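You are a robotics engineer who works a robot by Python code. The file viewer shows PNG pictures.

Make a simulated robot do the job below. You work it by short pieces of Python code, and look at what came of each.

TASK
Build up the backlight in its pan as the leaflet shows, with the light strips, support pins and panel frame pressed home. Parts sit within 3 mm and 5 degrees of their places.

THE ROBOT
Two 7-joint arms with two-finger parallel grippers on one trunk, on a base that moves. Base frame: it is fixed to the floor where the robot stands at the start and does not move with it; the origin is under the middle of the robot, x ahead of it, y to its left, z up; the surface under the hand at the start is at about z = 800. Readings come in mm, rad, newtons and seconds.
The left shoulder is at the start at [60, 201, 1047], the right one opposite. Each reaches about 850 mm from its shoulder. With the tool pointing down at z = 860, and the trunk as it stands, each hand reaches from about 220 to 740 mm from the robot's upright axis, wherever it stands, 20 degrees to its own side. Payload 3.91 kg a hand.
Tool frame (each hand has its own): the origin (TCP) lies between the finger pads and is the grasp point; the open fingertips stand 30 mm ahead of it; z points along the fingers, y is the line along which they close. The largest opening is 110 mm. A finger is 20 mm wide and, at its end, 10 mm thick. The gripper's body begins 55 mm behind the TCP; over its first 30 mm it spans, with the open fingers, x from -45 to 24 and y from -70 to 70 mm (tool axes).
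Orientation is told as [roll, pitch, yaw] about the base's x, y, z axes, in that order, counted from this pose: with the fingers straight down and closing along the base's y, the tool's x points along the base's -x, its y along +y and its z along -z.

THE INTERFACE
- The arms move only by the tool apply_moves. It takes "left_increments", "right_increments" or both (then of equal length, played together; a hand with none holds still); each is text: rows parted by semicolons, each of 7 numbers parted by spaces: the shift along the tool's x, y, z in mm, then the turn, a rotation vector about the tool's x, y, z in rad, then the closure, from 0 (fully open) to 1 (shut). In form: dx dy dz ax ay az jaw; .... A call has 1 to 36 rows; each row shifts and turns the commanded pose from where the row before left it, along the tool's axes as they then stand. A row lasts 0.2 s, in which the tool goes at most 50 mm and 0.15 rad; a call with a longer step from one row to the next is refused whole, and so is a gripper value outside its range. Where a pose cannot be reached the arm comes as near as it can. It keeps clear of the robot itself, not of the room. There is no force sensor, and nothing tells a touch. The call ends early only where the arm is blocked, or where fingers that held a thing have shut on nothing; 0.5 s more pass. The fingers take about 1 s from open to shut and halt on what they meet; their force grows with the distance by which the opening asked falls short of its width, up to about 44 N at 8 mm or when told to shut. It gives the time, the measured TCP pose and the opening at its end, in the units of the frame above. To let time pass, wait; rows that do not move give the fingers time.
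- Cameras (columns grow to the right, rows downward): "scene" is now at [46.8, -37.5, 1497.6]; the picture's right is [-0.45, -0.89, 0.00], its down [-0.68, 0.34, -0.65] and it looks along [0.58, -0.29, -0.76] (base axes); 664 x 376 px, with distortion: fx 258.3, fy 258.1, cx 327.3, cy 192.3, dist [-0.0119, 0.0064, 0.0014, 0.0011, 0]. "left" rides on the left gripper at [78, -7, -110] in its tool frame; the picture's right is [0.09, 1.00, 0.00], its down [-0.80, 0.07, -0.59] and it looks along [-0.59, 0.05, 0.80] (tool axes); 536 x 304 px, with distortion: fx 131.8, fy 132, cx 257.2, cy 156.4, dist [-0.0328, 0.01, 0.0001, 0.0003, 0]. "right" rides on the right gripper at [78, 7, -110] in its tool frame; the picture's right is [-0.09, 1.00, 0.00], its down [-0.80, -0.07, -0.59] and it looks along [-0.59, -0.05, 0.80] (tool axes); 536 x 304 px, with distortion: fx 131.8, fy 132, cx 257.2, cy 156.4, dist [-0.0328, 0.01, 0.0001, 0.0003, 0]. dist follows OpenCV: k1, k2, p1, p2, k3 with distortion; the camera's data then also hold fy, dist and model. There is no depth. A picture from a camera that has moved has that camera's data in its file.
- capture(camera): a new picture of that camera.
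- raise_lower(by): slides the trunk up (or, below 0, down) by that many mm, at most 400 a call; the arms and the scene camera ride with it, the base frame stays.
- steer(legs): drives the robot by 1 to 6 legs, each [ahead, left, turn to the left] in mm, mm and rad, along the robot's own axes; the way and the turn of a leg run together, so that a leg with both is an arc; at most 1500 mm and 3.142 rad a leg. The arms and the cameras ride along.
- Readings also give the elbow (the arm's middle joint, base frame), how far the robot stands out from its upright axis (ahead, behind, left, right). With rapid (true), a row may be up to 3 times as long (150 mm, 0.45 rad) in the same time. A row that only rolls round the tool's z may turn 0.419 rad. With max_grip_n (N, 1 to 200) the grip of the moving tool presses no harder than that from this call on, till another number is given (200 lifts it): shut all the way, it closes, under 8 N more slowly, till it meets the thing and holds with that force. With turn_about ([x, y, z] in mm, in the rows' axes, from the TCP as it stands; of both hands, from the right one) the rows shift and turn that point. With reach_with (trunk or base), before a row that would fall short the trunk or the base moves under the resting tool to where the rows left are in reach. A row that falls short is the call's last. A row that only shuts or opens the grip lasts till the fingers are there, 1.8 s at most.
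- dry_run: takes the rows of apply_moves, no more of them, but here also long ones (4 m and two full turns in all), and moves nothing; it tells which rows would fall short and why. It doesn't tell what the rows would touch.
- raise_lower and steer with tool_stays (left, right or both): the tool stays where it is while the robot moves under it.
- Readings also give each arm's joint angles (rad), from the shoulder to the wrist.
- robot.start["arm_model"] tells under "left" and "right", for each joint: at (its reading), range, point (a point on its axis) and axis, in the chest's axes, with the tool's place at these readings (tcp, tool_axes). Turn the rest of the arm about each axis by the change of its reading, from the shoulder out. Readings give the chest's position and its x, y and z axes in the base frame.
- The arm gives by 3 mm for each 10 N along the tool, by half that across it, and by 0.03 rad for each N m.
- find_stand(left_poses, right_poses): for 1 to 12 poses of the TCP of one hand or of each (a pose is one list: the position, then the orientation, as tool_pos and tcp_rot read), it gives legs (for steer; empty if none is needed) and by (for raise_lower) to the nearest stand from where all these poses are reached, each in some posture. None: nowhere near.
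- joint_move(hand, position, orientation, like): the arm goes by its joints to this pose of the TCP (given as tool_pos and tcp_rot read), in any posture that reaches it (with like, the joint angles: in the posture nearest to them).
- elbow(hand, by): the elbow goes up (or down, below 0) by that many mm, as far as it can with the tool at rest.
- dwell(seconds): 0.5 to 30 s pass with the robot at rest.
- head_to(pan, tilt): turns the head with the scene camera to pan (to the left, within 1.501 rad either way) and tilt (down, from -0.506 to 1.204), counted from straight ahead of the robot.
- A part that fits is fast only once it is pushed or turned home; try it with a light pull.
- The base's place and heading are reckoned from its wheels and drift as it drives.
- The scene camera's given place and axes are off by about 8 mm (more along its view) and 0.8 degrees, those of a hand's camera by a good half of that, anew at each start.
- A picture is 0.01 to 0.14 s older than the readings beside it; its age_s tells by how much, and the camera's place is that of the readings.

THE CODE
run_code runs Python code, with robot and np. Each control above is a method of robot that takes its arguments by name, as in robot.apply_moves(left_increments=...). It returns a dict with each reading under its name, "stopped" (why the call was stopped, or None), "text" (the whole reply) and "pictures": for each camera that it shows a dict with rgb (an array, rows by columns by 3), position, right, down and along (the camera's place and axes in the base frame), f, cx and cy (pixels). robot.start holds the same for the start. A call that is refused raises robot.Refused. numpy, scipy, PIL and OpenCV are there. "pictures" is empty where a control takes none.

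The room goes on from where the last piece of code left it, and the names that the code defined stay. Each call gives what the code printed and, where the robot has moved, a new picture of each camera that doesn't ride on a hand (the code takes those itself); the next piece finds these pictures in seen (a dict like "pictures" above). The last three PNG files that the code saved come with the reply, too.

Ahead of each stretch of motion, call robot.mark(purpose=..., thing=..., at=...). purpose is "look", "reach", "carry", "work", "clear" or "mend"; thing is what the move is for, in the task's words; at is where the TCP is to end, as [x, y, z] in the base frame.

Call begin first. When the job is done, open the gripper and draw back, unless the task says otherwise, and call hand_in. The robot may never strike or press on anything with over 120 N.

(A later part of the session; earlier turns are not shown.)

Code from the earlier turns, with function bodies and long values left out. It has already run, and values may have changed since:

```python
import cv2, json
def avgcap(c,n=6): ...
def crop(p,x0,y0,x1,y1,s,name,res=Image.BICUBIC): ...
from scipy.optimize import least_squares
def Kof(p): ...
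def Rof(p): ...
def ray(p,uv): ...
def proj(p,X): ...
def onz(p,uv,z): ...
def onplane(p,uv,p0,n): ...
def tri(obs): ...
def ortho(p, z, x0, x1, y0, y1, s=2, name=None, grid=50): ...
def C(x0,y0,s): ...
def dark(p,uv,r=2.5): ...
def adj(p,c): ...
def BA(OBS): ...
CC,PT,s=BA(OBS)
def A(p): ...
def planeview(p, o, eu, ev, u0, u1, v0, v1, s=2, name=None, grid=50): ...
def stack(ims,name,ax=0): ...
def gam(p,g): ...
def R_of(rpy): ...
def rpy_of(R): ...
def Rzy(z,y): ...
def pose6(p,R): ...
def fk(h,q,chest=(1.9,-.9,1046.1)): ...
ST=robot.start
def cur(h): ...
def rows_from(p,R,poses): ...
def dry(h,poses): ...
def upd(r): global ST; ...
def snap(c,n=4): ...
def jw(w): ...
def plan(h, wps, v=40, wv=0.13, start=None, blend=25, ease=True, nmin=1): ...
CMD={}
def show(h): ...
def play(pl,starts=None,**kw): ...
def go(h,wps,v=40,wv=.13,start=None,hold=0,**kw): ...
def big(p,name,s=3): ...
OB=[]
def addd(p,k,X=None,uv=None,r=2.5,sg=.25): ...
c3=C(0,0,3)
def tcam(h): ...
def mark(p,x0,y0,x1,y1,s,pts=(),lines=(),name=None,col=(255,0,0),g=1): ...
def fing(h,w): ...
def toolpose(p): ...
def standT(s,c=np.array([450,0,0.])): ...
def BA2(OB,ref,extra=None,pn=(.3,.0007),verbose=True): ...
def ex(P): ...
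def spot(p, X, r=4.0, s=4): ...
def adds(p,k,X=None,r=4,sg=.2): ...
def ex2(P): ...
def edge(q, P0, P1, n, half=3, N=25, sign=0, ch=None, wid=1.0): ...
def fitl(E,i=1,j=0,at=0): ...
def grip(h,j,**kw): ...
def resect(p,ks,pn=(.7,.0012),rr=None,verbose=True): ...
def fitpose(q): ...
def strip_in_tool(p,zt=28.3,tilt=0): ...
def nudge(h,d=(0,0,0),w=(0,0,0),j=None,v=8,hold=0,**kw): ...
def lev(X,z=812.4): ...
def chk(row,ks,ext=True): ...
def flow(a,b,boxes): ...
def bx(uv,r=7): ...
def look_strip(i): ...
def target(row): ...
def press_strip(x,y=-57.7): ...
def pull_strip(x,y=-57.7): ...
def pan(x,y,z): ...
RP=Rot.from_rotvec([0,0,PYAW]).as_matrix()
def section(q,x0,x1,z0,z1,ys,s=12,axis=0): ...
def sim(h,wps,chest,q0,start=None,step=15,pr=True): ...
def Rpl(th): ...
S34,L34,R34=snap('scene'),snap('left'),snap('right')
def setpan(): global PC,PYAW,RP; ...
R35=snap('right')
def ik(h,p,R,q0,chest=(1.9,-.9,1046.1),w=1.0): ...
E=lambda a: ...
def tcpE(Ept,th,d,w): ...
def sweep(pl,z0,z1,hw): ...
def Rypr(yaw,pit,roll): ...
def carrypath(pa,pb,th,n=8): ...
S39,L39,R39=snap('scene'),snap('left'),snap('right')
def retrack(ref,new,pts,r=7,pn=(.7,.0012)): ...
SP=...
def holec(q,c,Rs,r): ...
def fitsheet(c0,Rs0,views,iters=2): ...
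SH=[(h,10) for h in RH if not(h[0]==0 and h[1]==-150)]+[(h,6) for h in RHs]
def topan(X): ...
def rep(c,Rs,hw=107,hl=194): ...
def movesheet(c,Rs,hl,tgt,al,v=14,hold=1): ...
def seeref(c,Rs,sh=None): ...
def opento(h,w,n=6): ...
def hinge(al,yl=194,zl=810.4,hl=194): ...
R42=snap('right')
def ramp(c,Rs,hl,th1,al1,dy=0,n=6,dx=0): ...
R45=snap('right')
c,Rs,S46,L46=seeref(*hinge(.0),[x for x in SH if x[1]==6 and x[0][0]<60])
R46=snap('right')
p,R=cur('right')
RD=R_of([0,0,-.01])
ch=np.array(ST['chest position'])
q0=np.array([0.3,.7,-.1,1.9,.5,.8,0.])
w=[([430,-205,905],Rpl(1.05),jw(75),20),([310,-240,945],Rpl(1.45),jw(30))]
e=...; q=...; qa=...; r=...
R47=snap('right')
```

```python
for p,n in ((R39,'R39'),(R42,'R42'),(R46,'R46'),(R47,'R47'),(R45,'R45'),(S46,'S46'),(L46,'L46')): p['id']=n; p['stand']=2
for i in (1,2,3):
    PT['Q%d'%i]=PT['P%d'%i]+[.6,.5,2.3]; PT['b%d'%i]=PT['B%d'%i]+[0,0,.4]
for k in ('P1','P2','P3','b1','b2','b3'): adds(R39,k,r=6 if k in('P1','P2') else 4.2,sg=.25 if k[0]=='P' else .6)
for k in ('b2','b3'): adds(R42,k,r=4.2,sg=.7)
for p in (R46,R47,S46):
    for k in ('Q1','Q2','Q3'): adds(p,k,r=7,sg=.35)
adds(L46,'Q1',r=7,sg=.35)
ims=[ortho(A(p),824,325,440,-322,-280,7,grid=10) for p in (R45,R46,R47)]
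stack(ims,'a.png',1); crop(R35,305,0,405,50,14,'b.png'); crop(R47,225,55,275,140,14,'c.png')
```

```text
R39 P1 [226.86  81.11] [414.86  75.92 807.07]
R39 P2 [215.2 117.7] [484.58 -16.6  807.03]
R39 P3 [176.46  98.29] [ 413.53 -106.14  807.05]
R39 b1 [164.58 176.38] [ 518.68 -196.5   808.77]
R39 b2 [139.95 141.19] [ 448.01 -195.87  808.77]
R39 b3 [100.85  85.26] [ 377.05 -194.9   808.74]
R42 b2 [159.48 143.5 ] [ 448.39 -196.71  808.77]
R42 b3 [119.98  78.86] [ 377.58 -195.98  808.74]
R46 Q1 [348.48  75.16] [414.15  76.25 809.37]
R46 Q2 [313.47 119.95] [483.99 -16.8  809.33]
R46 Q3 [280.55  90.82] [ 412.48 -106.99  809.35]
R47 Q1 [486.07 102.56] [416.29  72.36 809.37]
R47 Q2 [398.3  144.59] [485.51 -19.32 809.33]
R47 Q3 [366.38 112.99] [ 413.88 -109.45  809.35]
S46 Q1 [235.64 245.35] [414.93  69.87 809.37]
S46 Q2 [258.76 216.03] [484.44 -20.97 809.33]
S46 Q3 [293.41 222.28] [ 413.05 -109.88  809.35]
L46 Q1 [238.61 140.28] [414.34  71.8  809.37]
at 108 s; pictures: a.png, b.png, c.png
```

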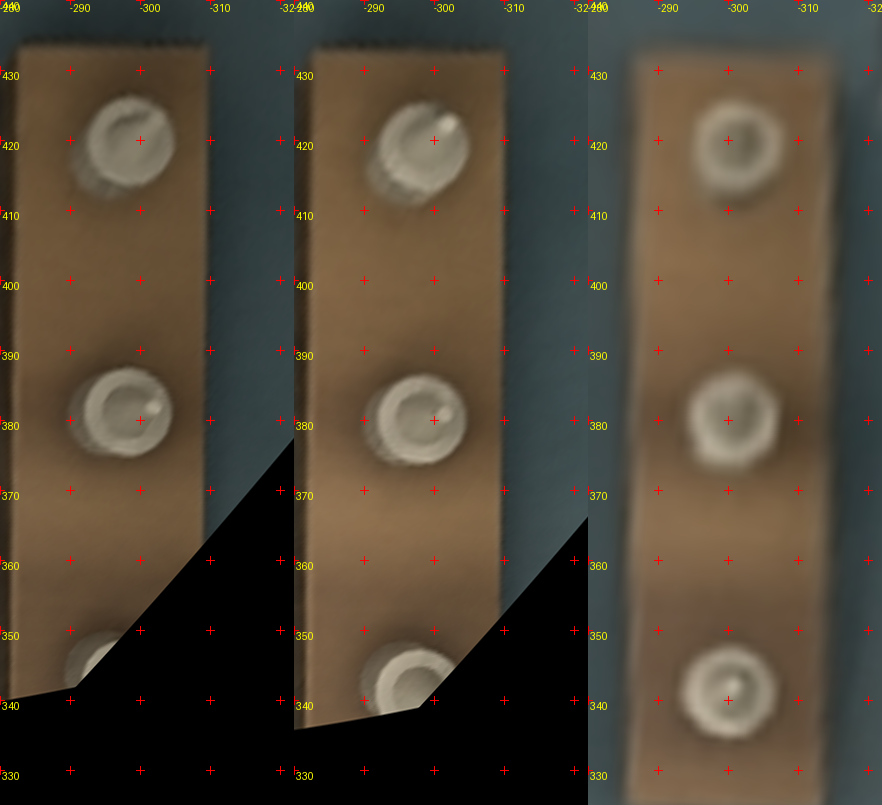

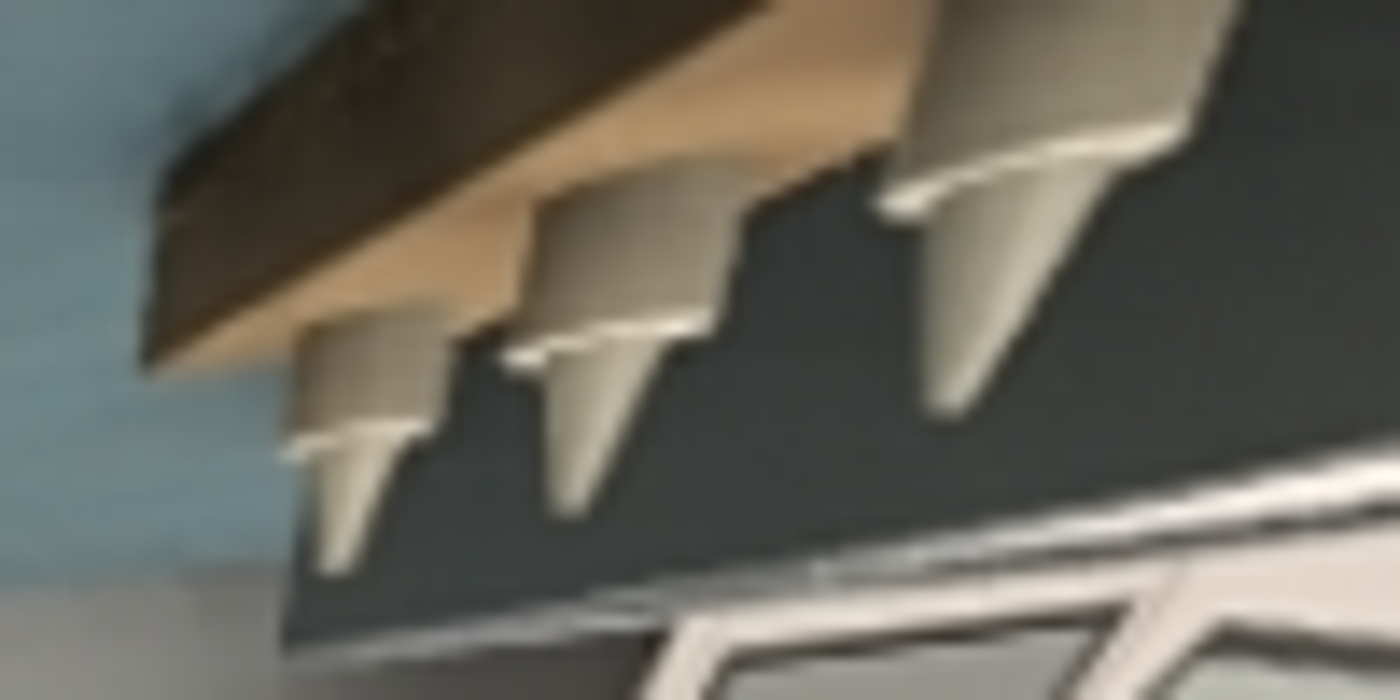

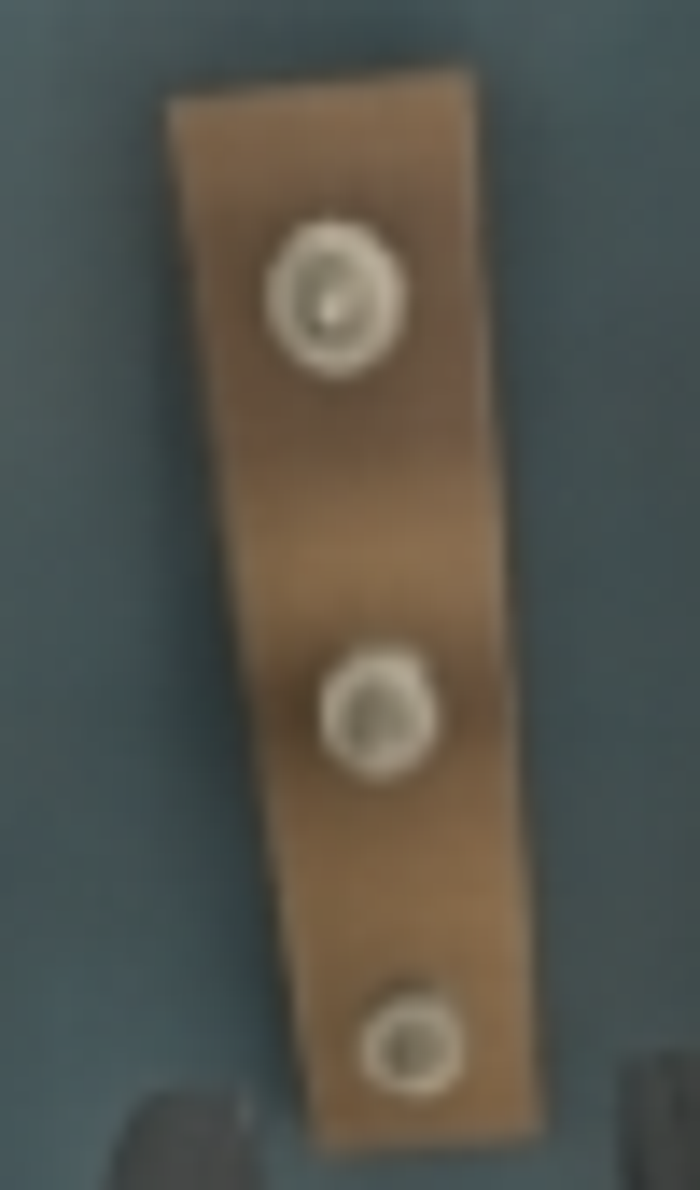

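```python
import inspect
def opt(p,X,Y,x0px): return proj(A(p),[440-Y/7,-280-(X-x0px)/7,824])
for p,x0,d in ((R45,0,dict(c3=(131,141),c2=(128,411),t2=(154,407))),(R46,294,dict(c3=(424,147),c2=(422,419),t3=(449,123),t2=(445,414))),(R47,588,dict(c3=(738,146),c2=(734,417),c1=(729,692),t1=(733,686)))):
    for k,(X,Y) in d.items(): OB.append((p,k,opt(p,X,Y,x0),.35))
b5=C(305,0,14)
for k,uv in dict(t1=(945,416),t2=(568,518),t3=(335,575),c2=(608,345),c3=(358,443),c1=(1030,172)).items(): OB.append((R35,k,b5(*uv),.4 if k[0]=='t' else .8))
OB.append((R35,'refNB',c3(729,55),.6)); OB.append((R35,'difNB',c3(435,74),.6))
for k in ('Q1','Q2','Q3'): pass
for i,x in ((1,341),(2,380),(3,420)): PT['c%d'%i]=np.array([x,-301,824.]); PT['t%d'%i]=np.array([x,-301,834.])
for p in (R39,R42,R45,R46): p['stand']=3
R35['stand']=4
def ex3(P):
    r=ex2(P)
    for g in (['c1','c2','c3'],['t1','t2','t3'],['Q1','Q2','Q3'],['b1','b2','b3']):
        z=np.array([P[k][2] for k in g]); r+=list((z-z.mean())/.15)
    for i in '123':
        r+=list((P['c'+i]-P['t'+i])[:2]/.15)+list((P['b'+i]-P['B'+i]-[0,0,.3])/.5)+list((P['Q'+i]-P['P'+i]-[.6,.5,2.2])/[1,1,.5])
    return r
SD=BA2(OB,2,ex3,pn=(.7,.0012))
for k in SD:
    if len(k)==2 or k[:3] in('dif','frN'): print(k,PT[k],SD[k])
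setpan()
```

```text
scene [ 1.31  3.3  15.88] [-0.25 -0.24  0.07] +- [1.97 2.31 1.08] [0.17 0.15 0.1 ]
left [-0.02  3.84  1.05] [ 0.25  0.41 -0.48] +- [0.34 0.49 0.62] [0.08 0.08 0.08]
right [0.47 0.73 2.19] [-0.12  0.34  0.01] +- [0.4  0.58 0.6 ] [0.1  0.09 0.09]
cost 54.80797197946925 stands [0, 1, 3, 4] [[-1.76 -0.37 -1.22]
 [-1.87 -0.25 -0.92]
 [-0.04 -2.62 -2.22]
 [ 1.26  0.94 -0.4 ]]
S0 [ 0.11 -0.19 -0.07  0.43  0.12 -0.09] rms 0.21 worst panNL 0.75
R0 [ 0.17  0.34 -0.25 -0.31  0.07  0.3 ] rms 0.25 worst difNB 0.87
L0 [-0.02 -0.12 -0.29  0.59 -0.31  0.16] rms 0.23 worst panNL 0.97
S1 [ 0.01  0.06 -0.05 -0.1  -0.03 -0.1 ] rms 0.08 worst H2 0.16
L1 [-0.04  0.05 -0.14  0.31 -0.22 -0.  ] rms 0.12 worst P2 0.24
R1 [ 0.47  0.06  0.02 -0.1   0.45  0.3 ] rms 0.08 worst A1 0.16
L2 [ 0.71 -0.06  0.17 -0.    0.52  0.35] rms 0.08 worst P1 0.21
L3 [-0.25  0.09  0.38 -0.29  0.53 -0.95] rms 0.13 worst A1 0.39
L4 [-0.19  0.26  0.23 -0.75 -0.18 -0.51] rms 0.08 worst A1 0.22
L8 [-1.39 -0.12  0.58  0.01 -0.26 -0.51] rms 0.21 worst A2 0.43
L7 [ 0.67  0.04 -0.55  0.44 -0.28  0.81] rms 0.05 worst P1 0.09
L6 [ 0.09 -0.17 -0.3   0.35  0.32  0.11] rms 0.05 worst P2 0.07
R8 [ 0.08 -0.13 -0.27  0.38  0.28  0.08] rms 0.12 worst P2 0.25
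S8 [-0.   -0.05 -0.05  0.13  0.01  0.05] rms 0.08 worst B1 0.18
S34 [-0.02  0.15  0.12 -0.28 -0.09 -0.13] rms 0.18 worst refNB 0.49
R34 [ 0.92  0.64 -0.1  -0.98  1.22  0.77] rms 0.18 worst B1 0.29
L34 [-0.25  0.27  0.08 -0.26 -0.23 -0.08] rms 0.09 worst A1 0.2
L33 [ 0.84 -0.17 -0.02  0.06  0.55  0.32] rms 0.16 worst A3 0.25
Sx [-0.1   0.05  0.17 -0.12 -0.13  0.32] rms 0.28 worst difNB 0.91
Rx [-0.61 -0.32 -0.54  0.61 -0.52 -0.65] rms 0.13 worst difNB 0.24
R39 [-0.73  0.04 -0.06  0.28 -0.54 -0.44] rms 0.16 worst b3 0.47
R42 [-0.01 -0.21 -0.03  0.1  -0.02  0.08] rms 0.11 worst b2 0.22
R46 [-0.12  0.37  0.63 -0.58 -0.31  0.11] rms 0.12 worst Q1 0.27
R47 [ 0.05 -0.35  0.11  0.25  0.05 -0.56] rms 0.07 worst Q1 0.17
S46 [ 0.03  0.05 -0.04 -0.13  0.06 -0.03] rms 0.09 worst Q3 0.16
L46 [ 0.16  0.47  0.07 -0.42  0.16 -0.04] rms 0.22 worst Q1 0.3
R45 [ 0.09 -0.26 -0.28  0.12 -0.04  0.07] rms 0.06 worst c3 0.1
R35 [ 0.03 -0.19 -0.06  0.14 -0.06 -0.05] rms 0.17 worst c3 0.38
A1 [519.75  87.75 809.1 ] [0.63 0.67 0.69]
A2 [449.77  88.51 809.11] [0.63 0.63 0.69]
A3 [379.79  89.26 809.1 ] [0.63 0.64 0.69]
B1 [ 517.02 -200.32  809.1 ] [0.75 0.71 0.69]
B2 [ 447.07 -199.56  809.11] [0.74 0.67 0.69]
B3 [ 377.14 -198.8   809.07] [0.73 0.67 0.69]
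G1 [ 613.6  -199.77  812.5 ] [1.48 1.19 0.89]
G2 [ 653.87 -200.72  812.5 ] [1.29 1.07 0.89]
G3 [ 694.09 -200.8   812.5 ] [1.37 1.13 0.89]
H1 [616.83  87.1  812.5 ] [0.67 0.76 0.88]
H2 [656.89  86.77 812.5 ] [0.7  0.8  0.89]
H3 [696.91  86.36 812.51] [0.75 0.86 0.88]
P1 [414.41  68.9  807.85] [0.61 0.62 0.66]
P2 [483.45 -21.71 807.81] [0.6  0.64 0.66]
P3 [ 412.6  -110.89  807.84] [0.64 0.62 0.66]
Q1 [414.82  70.28 810.09] [0.66 0.85 0.7 ]
Q2 [484.01 -20.87 810.08] [0.76 0.82 0.7 ]
Q3 [ 412.83 -110.33  810.07] [0.68 0.7  0.7 ]
b1 [ 517.04 -200.35  809.38] [0.88 0.82 0.74]
b2 [ 447.08 -199.63  809.38] [0.81 0.75 0.74]
b3 [ 376.77 -198.82  809.38] [0.77 0.73 0.74]
c1 [ 340.75 -300.15  824.29] [0.74 0.74 0.86]
c2 [ 380.01 -300.72  824.32] [0.79 0.7  0.87]
c3 [ 418.7  -301.26  824.3 ] [0.88 0.7  0.87]
difFT [ 761.   -484.33 1067.84] [25.63 15.73 15.13]
difNB [ 332.95 -476.39  814.2 ] [1.37 1.37 1.01]
difNT [ 334.72 -481.47 1065.4 ] [1.44 2.31 2.77]
frNB [ 324.72 -547.85  813.72] [ 3.55  7.29 10.98]
frNT [ 325.28 -552.09 1082.02] [1.49 3.04 2.72]
t1 [ 340.77 -300.16  833.66] [0.74 0.74 0.82]
t2 [ 380.01 -300.7   833.68] [0.79 0.71 0.82]
t3 [ 418.72 -301.27  833.68] [0.88 0.71 0.83]
[448.48 -21.35   0.  ] -0.010138369906983634
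at 108 s; pictures: none, as the robot has not moved
```

```python
def circ(q,X,r,ch=None,angs=None,half=1.8):
    g=q['rgb'].astype(np.float32); g=g[...,2] if ch is None else ch(g); X=np.array(X,float); t=np.arange(-half,half+.01,.1)
    angs=np.radians(np.arange(0,360,8) if angs is None else angs)
    for it in range(3):
        P=[]
        for a in angs:
            n=np.array([np.cos(a),np.sin(a),0]); uv=proj(q,X+(r+t)[:,None]*n).astype(np.float32)
            d=-np.gradient(cv2.remap(np.ascontiguousarray(g),uv[None,:,0],uv[None,:,1],cv2.INTER_CUBIC)[0]); d=np.clip(d-.5*d.max(),0,None)+1e-9
            P.append((d*t).sum()/d.sum())
        s=least_squares(lambda x:np.r_[x[0]*np.cos(angs)+x[1]*np.sin(angs)+x[2]-P,x[2]*.5],np.zeros(3),loss='cauchy',f_scale=.2).x
        X=X+[s[0],s[1],0]; r+=s[2]
    return X,r
def look_pin(i):
    R_=snap('right'); q=resect(R_,['Q2','Q3'],rr=6); p,R=fitpose(q)
    X,r=circ(q,PT['c%d'%i],6.3,angs=np.r_[np.arange(20,111,6),np.arange(250,341,6)])
    print('tool',p,rpy_of(R)*1e3,'pin',X,r,'in tool',R.T@(X-p))
    ortho(q,824.3,X[0]-50,X[0]+25,X[1]-30,X[1]+30,8,'a.png',grid=10); return R_,X,p,R
go('right',[([418.7,-302,866],RD,jw(26))],start=CMD['right'],v=20,hold=1)
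R48,X,p,R=look_pin(3); big(R48,'b.png',2)
```

```text
right pos [ 418.6 -302.2  866.6] rpy [-0.001, 0.001, -0.011] w 27.0 elbow [189.6, -276.9, 1284.2] chest [-81.8, 36.6, 1046.5] t 108.8 | err [-0.1 -0.2  0.6] [-0.99  1.01 -1.  ]
resect [-0.57 -0.91  0.78  0.51 -1.37 -0.4 ] [-0.7  -0.08  0.29 -0.34]
tool [ 417.64 -304.85  865.8 ] [ -0.88   0.5  -11.67] pin [ 417.71 -301.97  824.3 ] 6.369958650361456 in tool [-0.06  2.92 41.49]
at 109 s; pictures: scene, a.png, b.png
```

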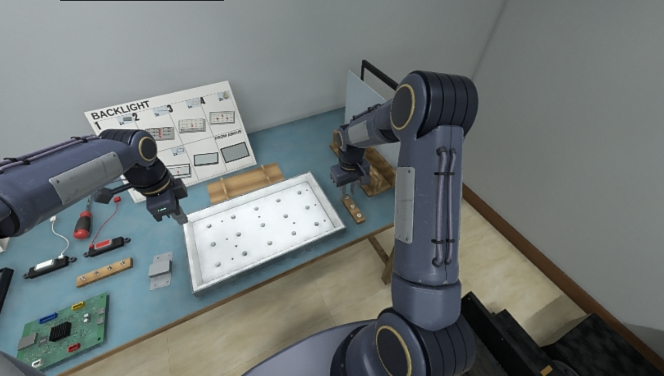

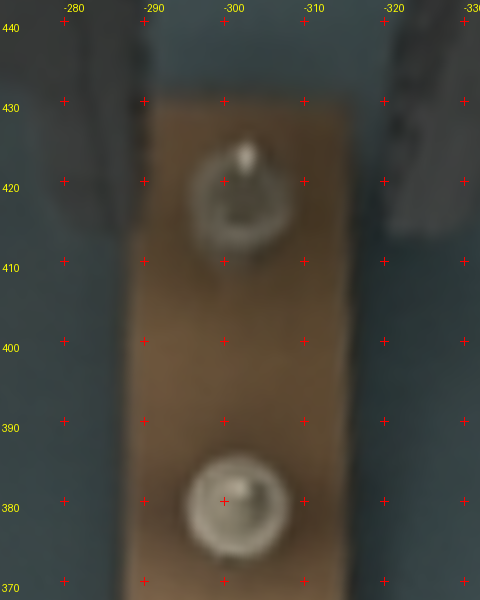

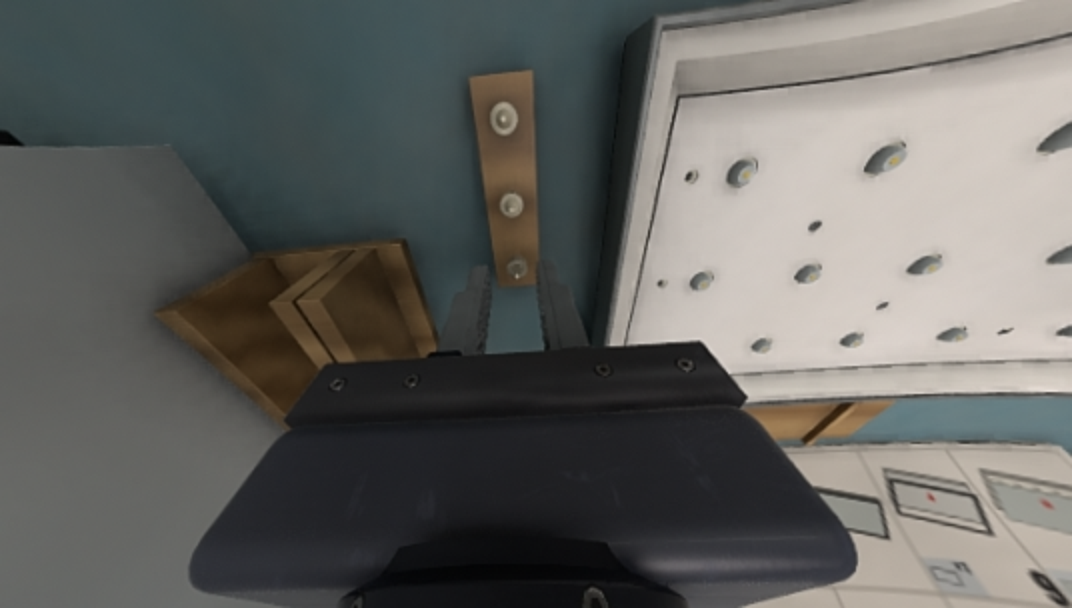

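```python
nudge('right',[.3,2.4,-15.8],j=jw(21),v=8,hold=1)
R49,X,p,R=look_pin(3)
mark(R49,225,85,290,175,12,lines=fing('right',ST['right_width']),name='b.png',g=.7)
```

```text
right pos [ 419.5 -298.7  851.6] rpy [-0.001, 0.001, -0.011] w 22.6 elbow [196.1, -275.2, 1277.9] chest [-81.8, 36.6, 1046.5] t 109.8 | err [0.5 0.9 1.4] [-0.99  1.01 -1.  ]
resect [-0.82 -0.74  0.96  0.38 -1.64 -0.14] [-0.67  0.34  0.2  -0.61]
tool [ 418.93 -301.44  850.34] [ -0.49   0.58 -12.54] pin [ 417.67 -301.29  824.3 ] 5.894968789673287 in tool [ 1.25  0.15 26.04]
at 110 s; pictures: scene, a.png, b.png
```

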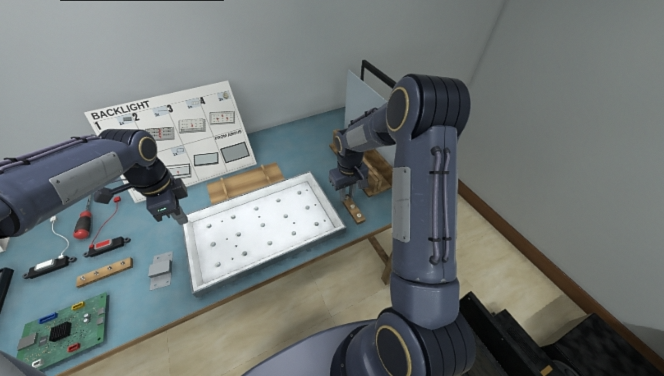

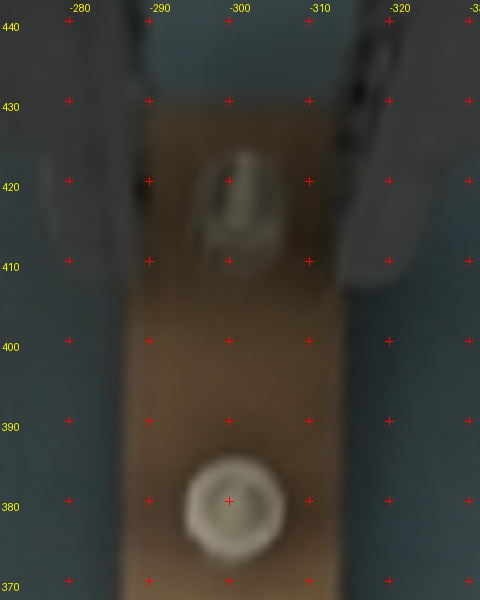

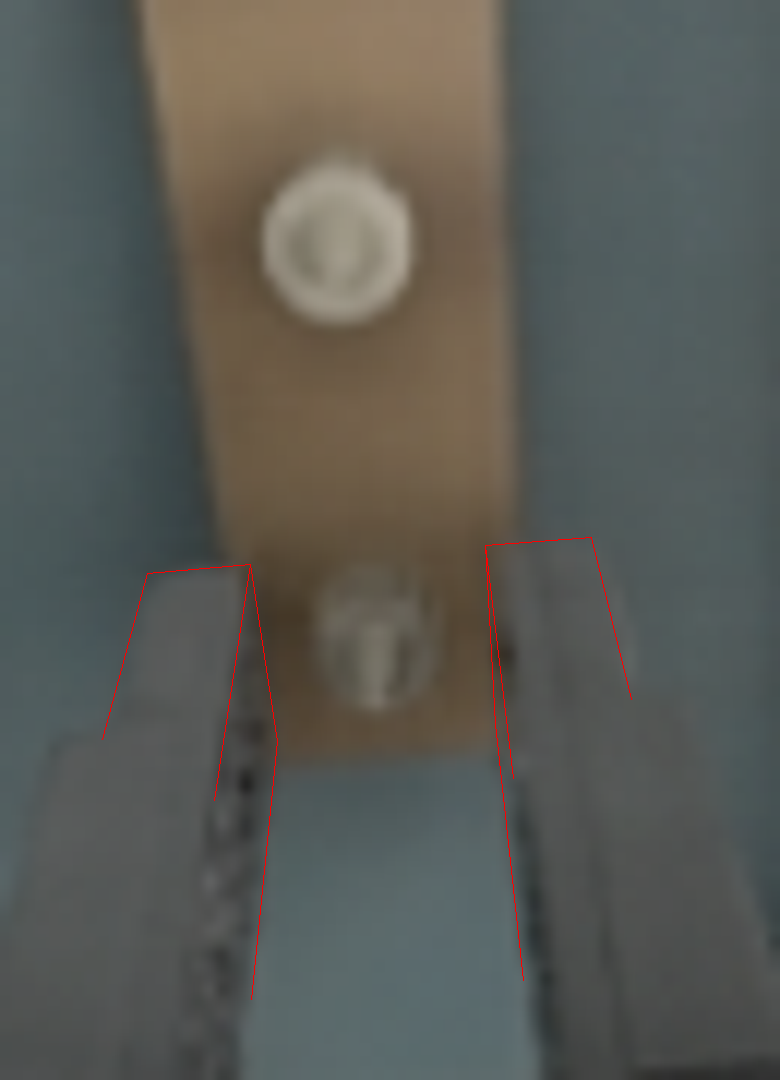

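```python
nudge('right',[0,0,-1.5])
grip('right',1,max_grip_n=40)
R50=snap('right'); q=resect(R50,['Q2','Q3'],rr=6); pk,Rk=fitpose(q); print(pk,rpy_of(Rk)*1e3, circ(q,PT['c2'],6.3))
robot.mark(purpose='carry',thing='support pin',at=[412.6,-110.9,843])
p0=CMD['right'][0]
go('right',[(p0+[0,0,14],RD,None,7),(p0+[0,6,36],RD,None,20),([413,-150,884],RD,None),([413,-112,870],RD,None,25),([413,-110,858],RD,None,10)],start=CMD['right'],hold=1)
R51=snap('right'); big(R51,'a.png'); 
stack([mark(p,230,105,285,165,14,g=.7) for p in (R50,R51)],'b.png',1)
```

```text
right pos [ 420.5 -299.8  849.2] rpy [-0.001, 0.001, -0.011] w 22.6 elbow [199.7, -278.0, 1276.9] chest [-81.7, 36.6, 1046.5] t 110.3 | err [ 1.5 -0.2  0.5] [-0.99  1.01 -1.  ]
right pos [ 420.5 -299.9  849.4] rpy [0.0, 0.001, -0.011] w 10.9 elbow [199.7, -278.0, 1276.9] chest [-81.8, 36.6, 1046.5] t 111.1 | err [ 1.5 -0.3  0.7] [ 0.01  1.   -1.  ]
resect [-0.72 -0.37  0.63  0.1  -0.89 -0.01] [-0.25  0.45 -0.1  -0.54]
[ 419.17 -301.34  848.4 ] [ -0.42   2.26 -12.47] (array([ 379.26, -300.77,  824.32]), np.float64(6.117701508018173))
right pos [ 414.  -111.2  857.9] rpy [0.0, 0.001, -0.009] w 10.7 elbow [208.0, -180.5, 1290.2] chest [-81.0, 36.7, 1046.8] t 114.3 | err [ 1.  -1.2 -0.1] [0.01 1.   1.  ]
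at 114 s; pictures: scene, a.png, b.png
```

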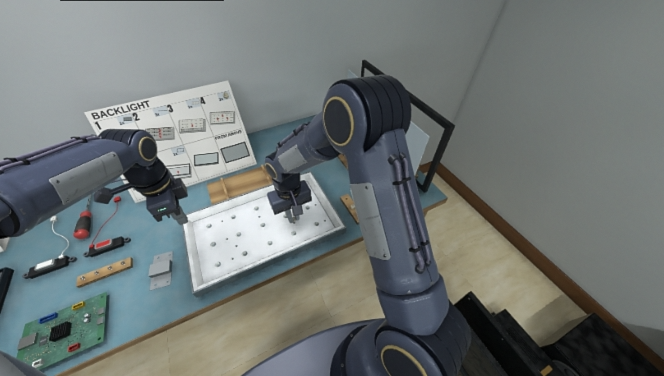

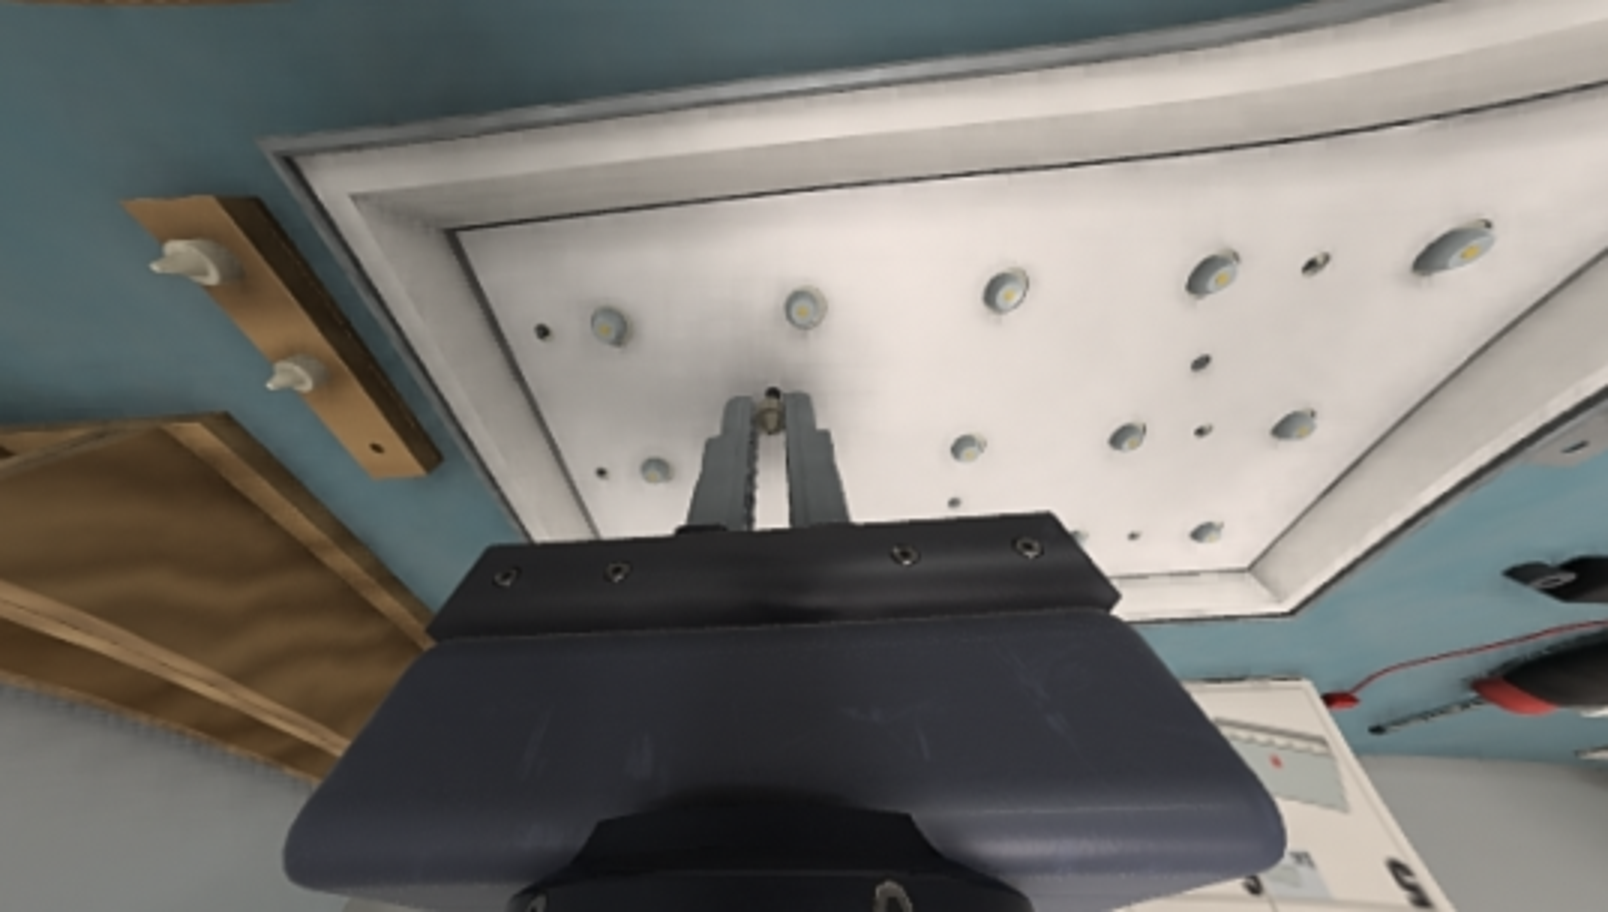

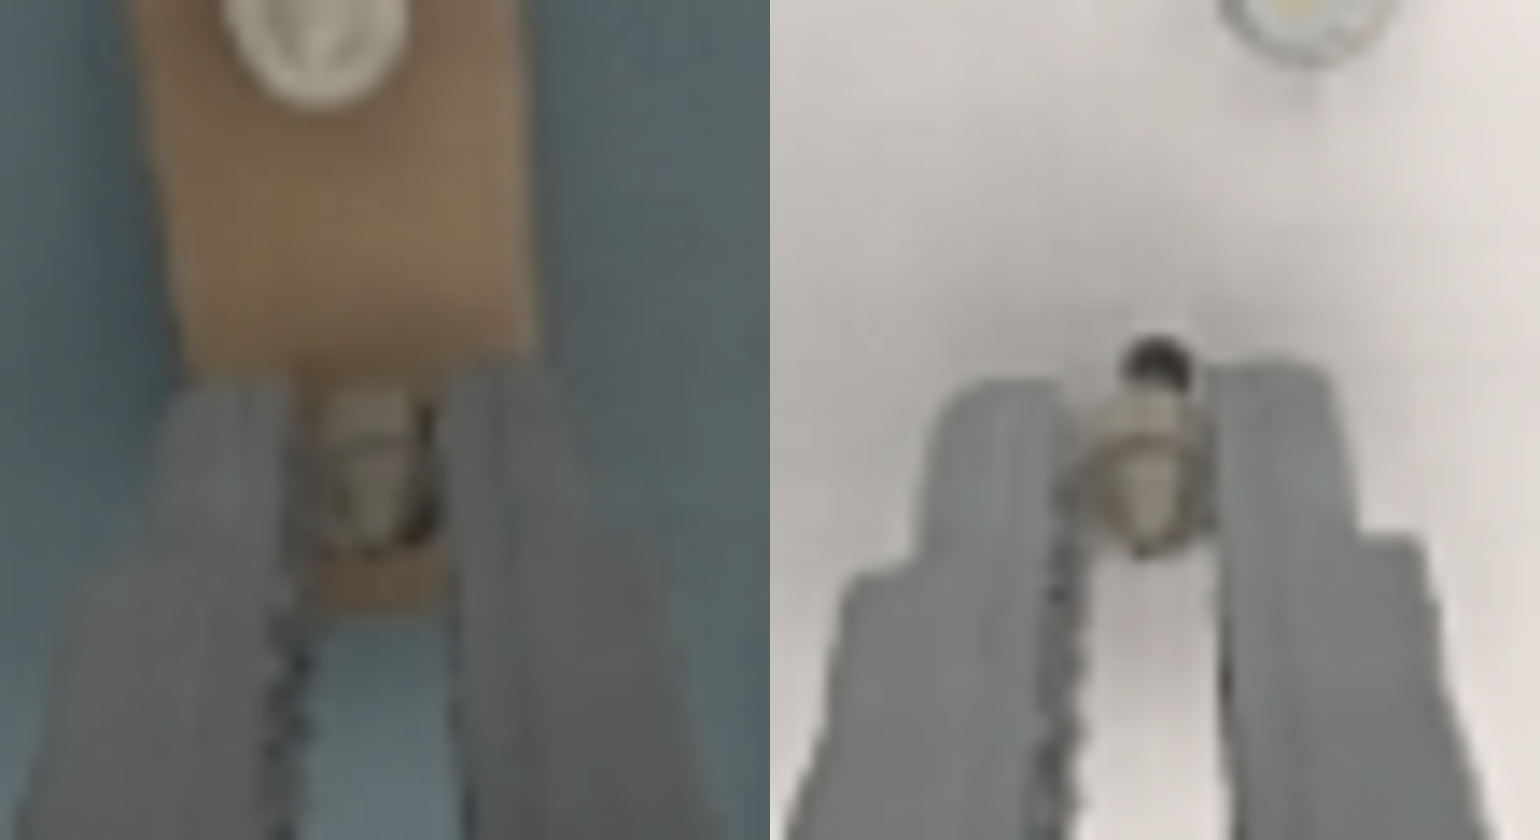

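```python
def led(q,X,r=3.5):
    a=q['rgb'].astype(np.float32); g=np.ascontiguousarray((a[...,0]+a[...,1])/2-a[...,2]); X=np.array(X,float)
    for it in range(5):
        rr=r+(2 if it<2 else 0); t=np.arange(-rr,rr+.01,.25); U,V=np.meshgrid(t,t)
        uv=proj(q,X+np.c_[U.ravel(),V.ravel(),0*U.ravel()]).reshape(*U.shape,2).astype(np.float32)
        G=cv2.remap(g,uv[...,0],uv[...,1],cv2.INTER_CUBIC); m=np.hypot(U,V)<=rr
        w=np.clip(G-(.55*G[m].max()+.45*G[m].min()),0,None)*m+1e-9
        X=X+[(w*U).sum()/w.sum(),(w*V).sum()/w.sum(),0]
    return proj(q,X)
def resect_led(p,ls,ks,pn=(1.2,.0015),zl=None):
    q0=A(p); obs=[(pan(x,y,815.5),led(q0,pan(x,y,815.5)),.3,1) for x,y in ls]+[(PT[k],spot(p,PT[k],6)[0],.4,0) for k in ks]
    def f(x):
        q=A(adj(p,x[:6])); return np.r_[np.concatenate([(proj(q,X+[0,0,l*x[6]])-uv)/s for X,uv,s,l in obs]),x[:3]/pn[0],x[3:6]/pn[1],x[6]/1.5 if zl is None else (x[6]+815.5-zl)/.1]
    s=least_squares(f,np.zeros(7),x_scale=[1,1,1,.002,.002,.002,1],loss='cauchy',f_scale=2)
    print('resect',s.x*[1,1,1,1e3,1e3,1e3,1],s.fun[:-7].round(1)); q=A(adj(p,s.x[:6])); q.pop('fit',None); p['fit']=q; return q
LS3=[(-70,-150),(-70,-75),(-70,0),(-70,75),(0,-150),(0,0),(0,75),(0,150)]
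q=resect_led(R51,LS3,['Q1','Q2']); p,R=fitpose(q); print(p,rpy_of(R)*1e3)
def pin_in_tool(P_,zt,x0=1.):
    t=A(tcam('right')); t['rgb']=P_['rgb']; out=[]
    for a in np.radians([-30,-15,0,15,30]):
        n=np.array([-np.cos(a),np.sin(a),0]); e=np.array([n[1],-n[0],0]); c=np.array([x0,.3,zt])+6*n
        Eg=edge(t,c-.2*e,c+.2*e,n,half=2.5,N=2,sign=1,wid=.3).mean(0); out.append(Eg[0]+np.sqrt(36-(Eg[1]-.3)**2))
    print('pin x',np.array(out)); return t,np.median(out)
t,xp=pin_in_tool(R51,24.1)
def pinlines(t,xp,yp,zt):
    a=np.linspace(0,2*np.pi,30); return [proj(t,np.c_[xp+r*np.cos(a),yp+r*np.sin(a),0*a+z]) for r,z in ((6,zt),(6,zt+8),(1,zt-9.5))]
a=np.linspace(0,2*np.pi,30)
mark(R51,240,118,275,152,24,lines=pinlines(t,xp,.3,24.1)+[proj(q,PT['P3']+np.c_[2.3*np.cos(a),2.3*np.sin(a),0*a])],name='a.png',g=.8)
print('block hole',onz(q,dark(R51,c3(377,448),3.5),816.3),'pin at pick',pk+Rk@[xp,.3,32.1])
print('Q3 seen',onz(q,C(230,105,14)(1158-770,370),810.1))
print('pin err',p+R@[xp,.3,32.1]-PT['P3'])
```

```text
resect [ 1.66 -0.91  0.64  0.21 -0.28 -3.32  0.41] [-0.2  0.7  0.2  0.4  0.5 -0.4  0.2 -1.1  0.2  0.2  0.6 -0.4  0.3 -0.3 -0.6 -0.4 -1.   0.6 -0.6  0.9]
[ 413.37 -111.64  857.76] [ -0.33   2.45 -10.18]
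pin x [2.07 1.23 1.05 0.98 0.7 ]
block hole [ 417.56 -294.44  816.3 ] pin at pick [ 418.05 -301.04  816.3 ]
Q3 seen [ 412.15 -109.93  810.1 ]
pin err [-0.34 -0.45 17.82]
at 114 s; pictures: a.png
```

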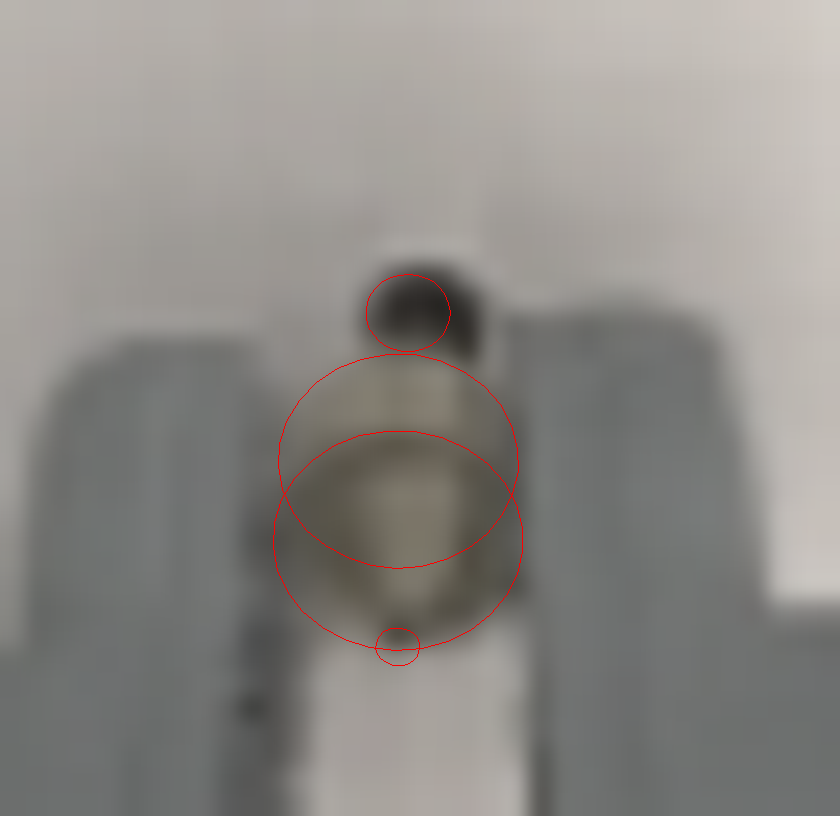

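```python
print(circ(q,PT['c1'],6.1,angs=np.r_[np.arange(-20,21,6),np.arange(160,201,6),np.arange(210,245,6),np.arange(295,330,6)],half=4))
nudge('right',[.2,.7,-6.5],v=4,hold=1)
def pinchk(k,ls,ks,xp,zt):
    R_=snap('right'); q=resect_led(R_,ls,ks,zl=815.9); p,R=fitpose(q); t,x2=pin_in_tool(R_,zt,xp)
    print('tool',p,rpy_of(R)*1e3,'collar bottom err',p+R@[xp,.4,zt+7.8]-PT[k]-[0,0,2.3])
    a=np.linspace(0,2*np.pi,30)
    mark(R_,240,118,275,152,16,lines=pinlines(t,xp,.4,zt)+[proj(q,PT[k]+np.c_[2.3*np.cos(a),2.3*np.sin(a),0*a])],name='a.png',g=.8)
    return R_
R52=pinchk('P3',LS3,['Q1','Q2'],xp,24.1)
S52=snap('scene'); retrack(S34,S52,SP[2:]); stack([ortho(p['fit'],817,310,450,-340,-260,5,grid=10) for p in (S34,S52,R52)],'b.png',1)
```

```text
(array([ 340.65, -301.77,  824.29]), np.float64(1.9895137167172945))
right pos [ 412.2 -109.2  852.3] rpy [-0.002, 0.0, -0.011] w 10.6 elbow [213.4, -176.8, 1292.0] chest [-81.0, 36.7, 1046.9] t 115.4 | err [-1.   0.1  0.8] [-2.    0.02 -1.  ]
resect [ 0.26 -0.62 -0.26  0.34  0.08 -0.84  0.39] [-0.2  0.5 -0.   0.1  0.1 -0.2  0.5 -0.7  0.5  0.1  0.3 -0.2  0.  -0.1 -0.2 -0.  -0.7  0.5 -0.7  0.2]
pin x [ 2.94  0.4  -0.28  0.58  1.  ]
tool [ 412.53 -111.12  852.12] [ -2.61  -2.15 -10.93] collar bottom err [-1.04  0.1  10.08]
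retrack [-0.47 -0.17  0.15 -0.17  0.24 -0.37] 1.2
at 115 s; pictures: scene, a.png, b.png
```

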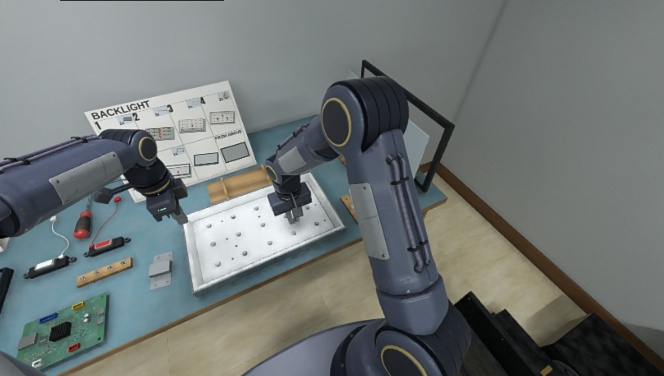

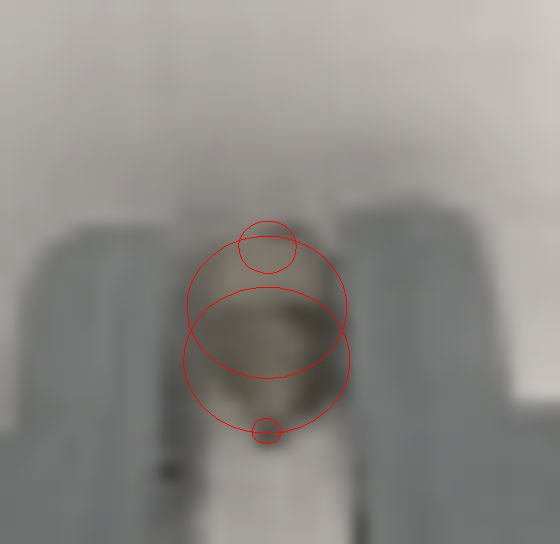

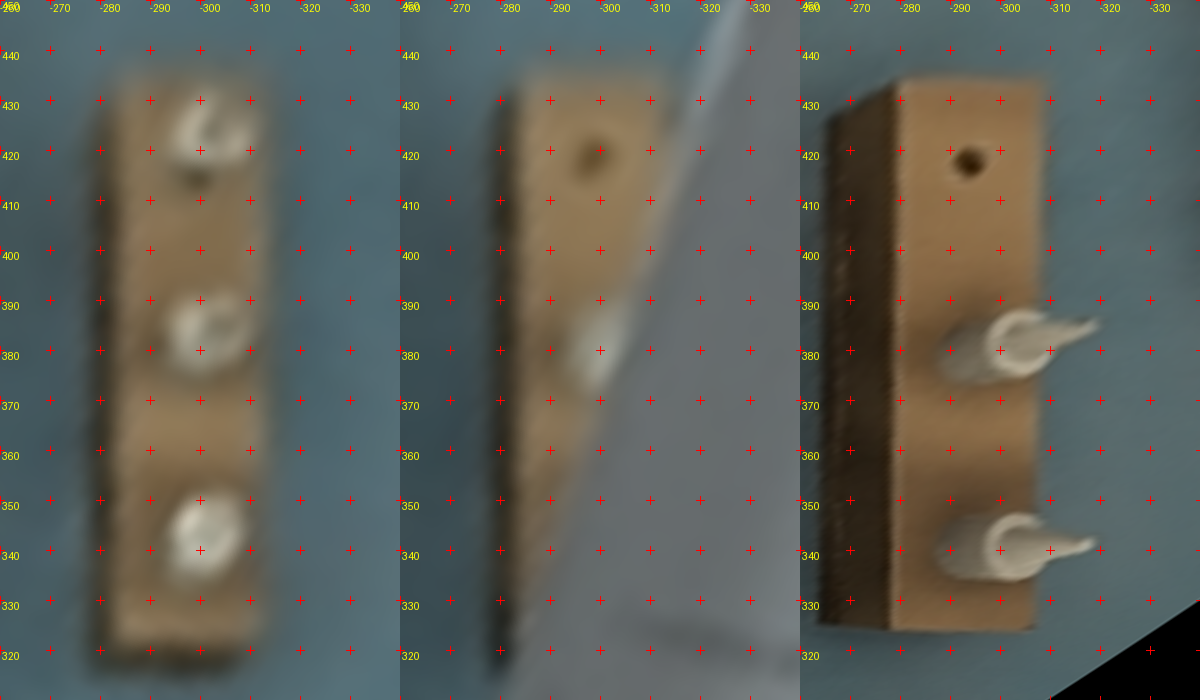

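```python
for p,n in ((R48,'R48'),(R49,'R49'),(R50,'R50'),(R51,'R51'),(R52,'R52')): p['id']=n; p['stand']=2
OB[:]=[o for o in OB if o[0] is not R35]
f52=lambda X,Y: proj(R52['fit'],[450-Y/5,-260-(X-800)/5,817])
for k,uv in dict(c2=(1022,342),c1=(1016,546),t2=(1096,326),t1=(1092,545)).items(): OB.append((R52,k,f52(*uv),.6))
PT['h3']=np.array([420.8,-301.3,811.5])
for p in (R51,R52): adds(p,'h3',r=6,sg=.4)
for p in (R48,R49,R50):
    for k in ('Q2','Q3'): adds(p,k,r=6,sg=.35)
    for k in ('c1','c2'):
        X,r=circ(p['fit'],PT[k],6.1,angs=np.r_[np.arange(25,101,6),np.arange(260,336,6)]); OB.append((p,k,proj(p['fit'],X),.25)); print(X,r)
for p in (R51,R52):
    for k in ('Q1','Q2'): adds(p,k,r=6,sg=.35)
LEDS={}
for p,ls in ((R47,[(x,y) for x in (-70,0,70) for y in (-150,-75,0)]),(R48,[(x,y) for x in (-70,0,70) for y in (-150,-75)]),(R49,[(x,y) for x in (-70,0) for y in (-150,-75)]),(R50,[(x,y) for x in (-70,0) for y in (-150,-75)]),(R51,LS3),(R52,LS3)):
    for x,y in ls:
        k='L%d_%d'%(x,y); LEDS[k]=(x,y); PT[k]=pan(x,y,815.9); OB.append((p,k,led(p['fit'],PT[k]),.35))
def ex4(P):
    r=ex3(P); c=((P['P1']+P['P3'])/2+P['P2'])/2; d=P['A2']-P['B2']+P['P1']-P['P3']; d/=np.linalg.norm(d); e=np.array([d[1],-d[0],0]); zm=np.mean([P[k][2] for k in LEDS])
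    for k,(x,y) in LEDS.items(): r+=list((P[k]-c-x*e-y*d)[:2]/.3)+[(P[k][2]-zm)/.1]
    return r
keep=[o for o in OB if (len(o[1])==2 or o[1] in LEDS) and o[0]['id'] not in('R39','R42','R45','R46')]
keep+=[o for o in OB if o[0]['id']=='R39']
SD=BA2(keep,2,ex4,pn=(.8,.0012),verbose=False); setpan()
for k in ('c1','c2','c3','t1','t2','h3','P1','P2','P3','Q1','Q2','Q3','L0_0'): print(k,PT[k],SD.get(k))
for p in (R48,R49,R50,R51,R52): print(p['id'],fitpose(p['fit'])[0],p['st']['right_tool_pos'])
```

```text
R51 h3 [125.13 148.95] [ 420.24 -302.96  811.5 ]
R52 h3 [121.98 151.68] [ 421.01 -301.74  811.5 ]
R48 Q2 [440.81 152.45] [485.76 -17.08 810.08]
R48 Q3 [407.01 112.62] [ 413.88 -107.91  810.07]
[ 340.42 -301.16  824.29] 6.3022964584704
[ 379.2  -301.66  824.32] 6.273757197543782
R49 Q2 [451.66 157.69] [485.41 -16.6  810.08]
R49 Q3 [416.95 115.94] [ 413.71 -107.36  810.07]
[ 340.77 -300.15  824.29] 6.0802627768949575
[ 379.18 -300.66  824.32] 6.089234727294907
R50 Q2 [453.38 158.44] [484.61 -18.28 810.08]
R50 Q3 [418.65 116.37] [ 413.29 -108.28  810.07]
[ 341.06 -300.23  824.29] 6.007490983830263
[ 379.19 -300.79  824.32] 6.12852657401433
R51 Q1 [399.81 120.52] [415.92  70.68 810.09]
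R51 Q2 [317.51 167.12] [484.95 -21.66 810.08]
R52 Q1 [403.43 122.86] [415.51  70.43 810.09]
R52 Q2 [318.57 170.03] [484.85 -20.68 810.08]
Traceback (most recent call last):
  File "code14", line 44, in BA2
    s=least_squares(f,x0,loss='soft_l1',f_scale=1.5,x_scale='jac',max_nfev=30)
  File "code14", line 41, in f
    if extra: r.append(np.array(extra(dict(zip(ks,X)))))
                                ~~~~~^^^^^^^^^^^^^^^^^
  File "code79", line 19, in ex4
    r=ex3(P); c=((P['P1']+P['P3'])/2+P['P2'])/2; d=P['A2']-P['B2']+P['P1']-P['P3']; d/=np.linalg.norm(d); e=np.array([d[1],-d[0],0]); zm=np.mean([P[k][2] for k in LEDS])
  File "code73", line 16, in ex3
    z=np.array([P[k][2] for k in g]); r+=list((z-z.mean())/.15)
                ~^^^
KeyError: 't3'
at 115 s; pictures: none, as the robot has not moved
```

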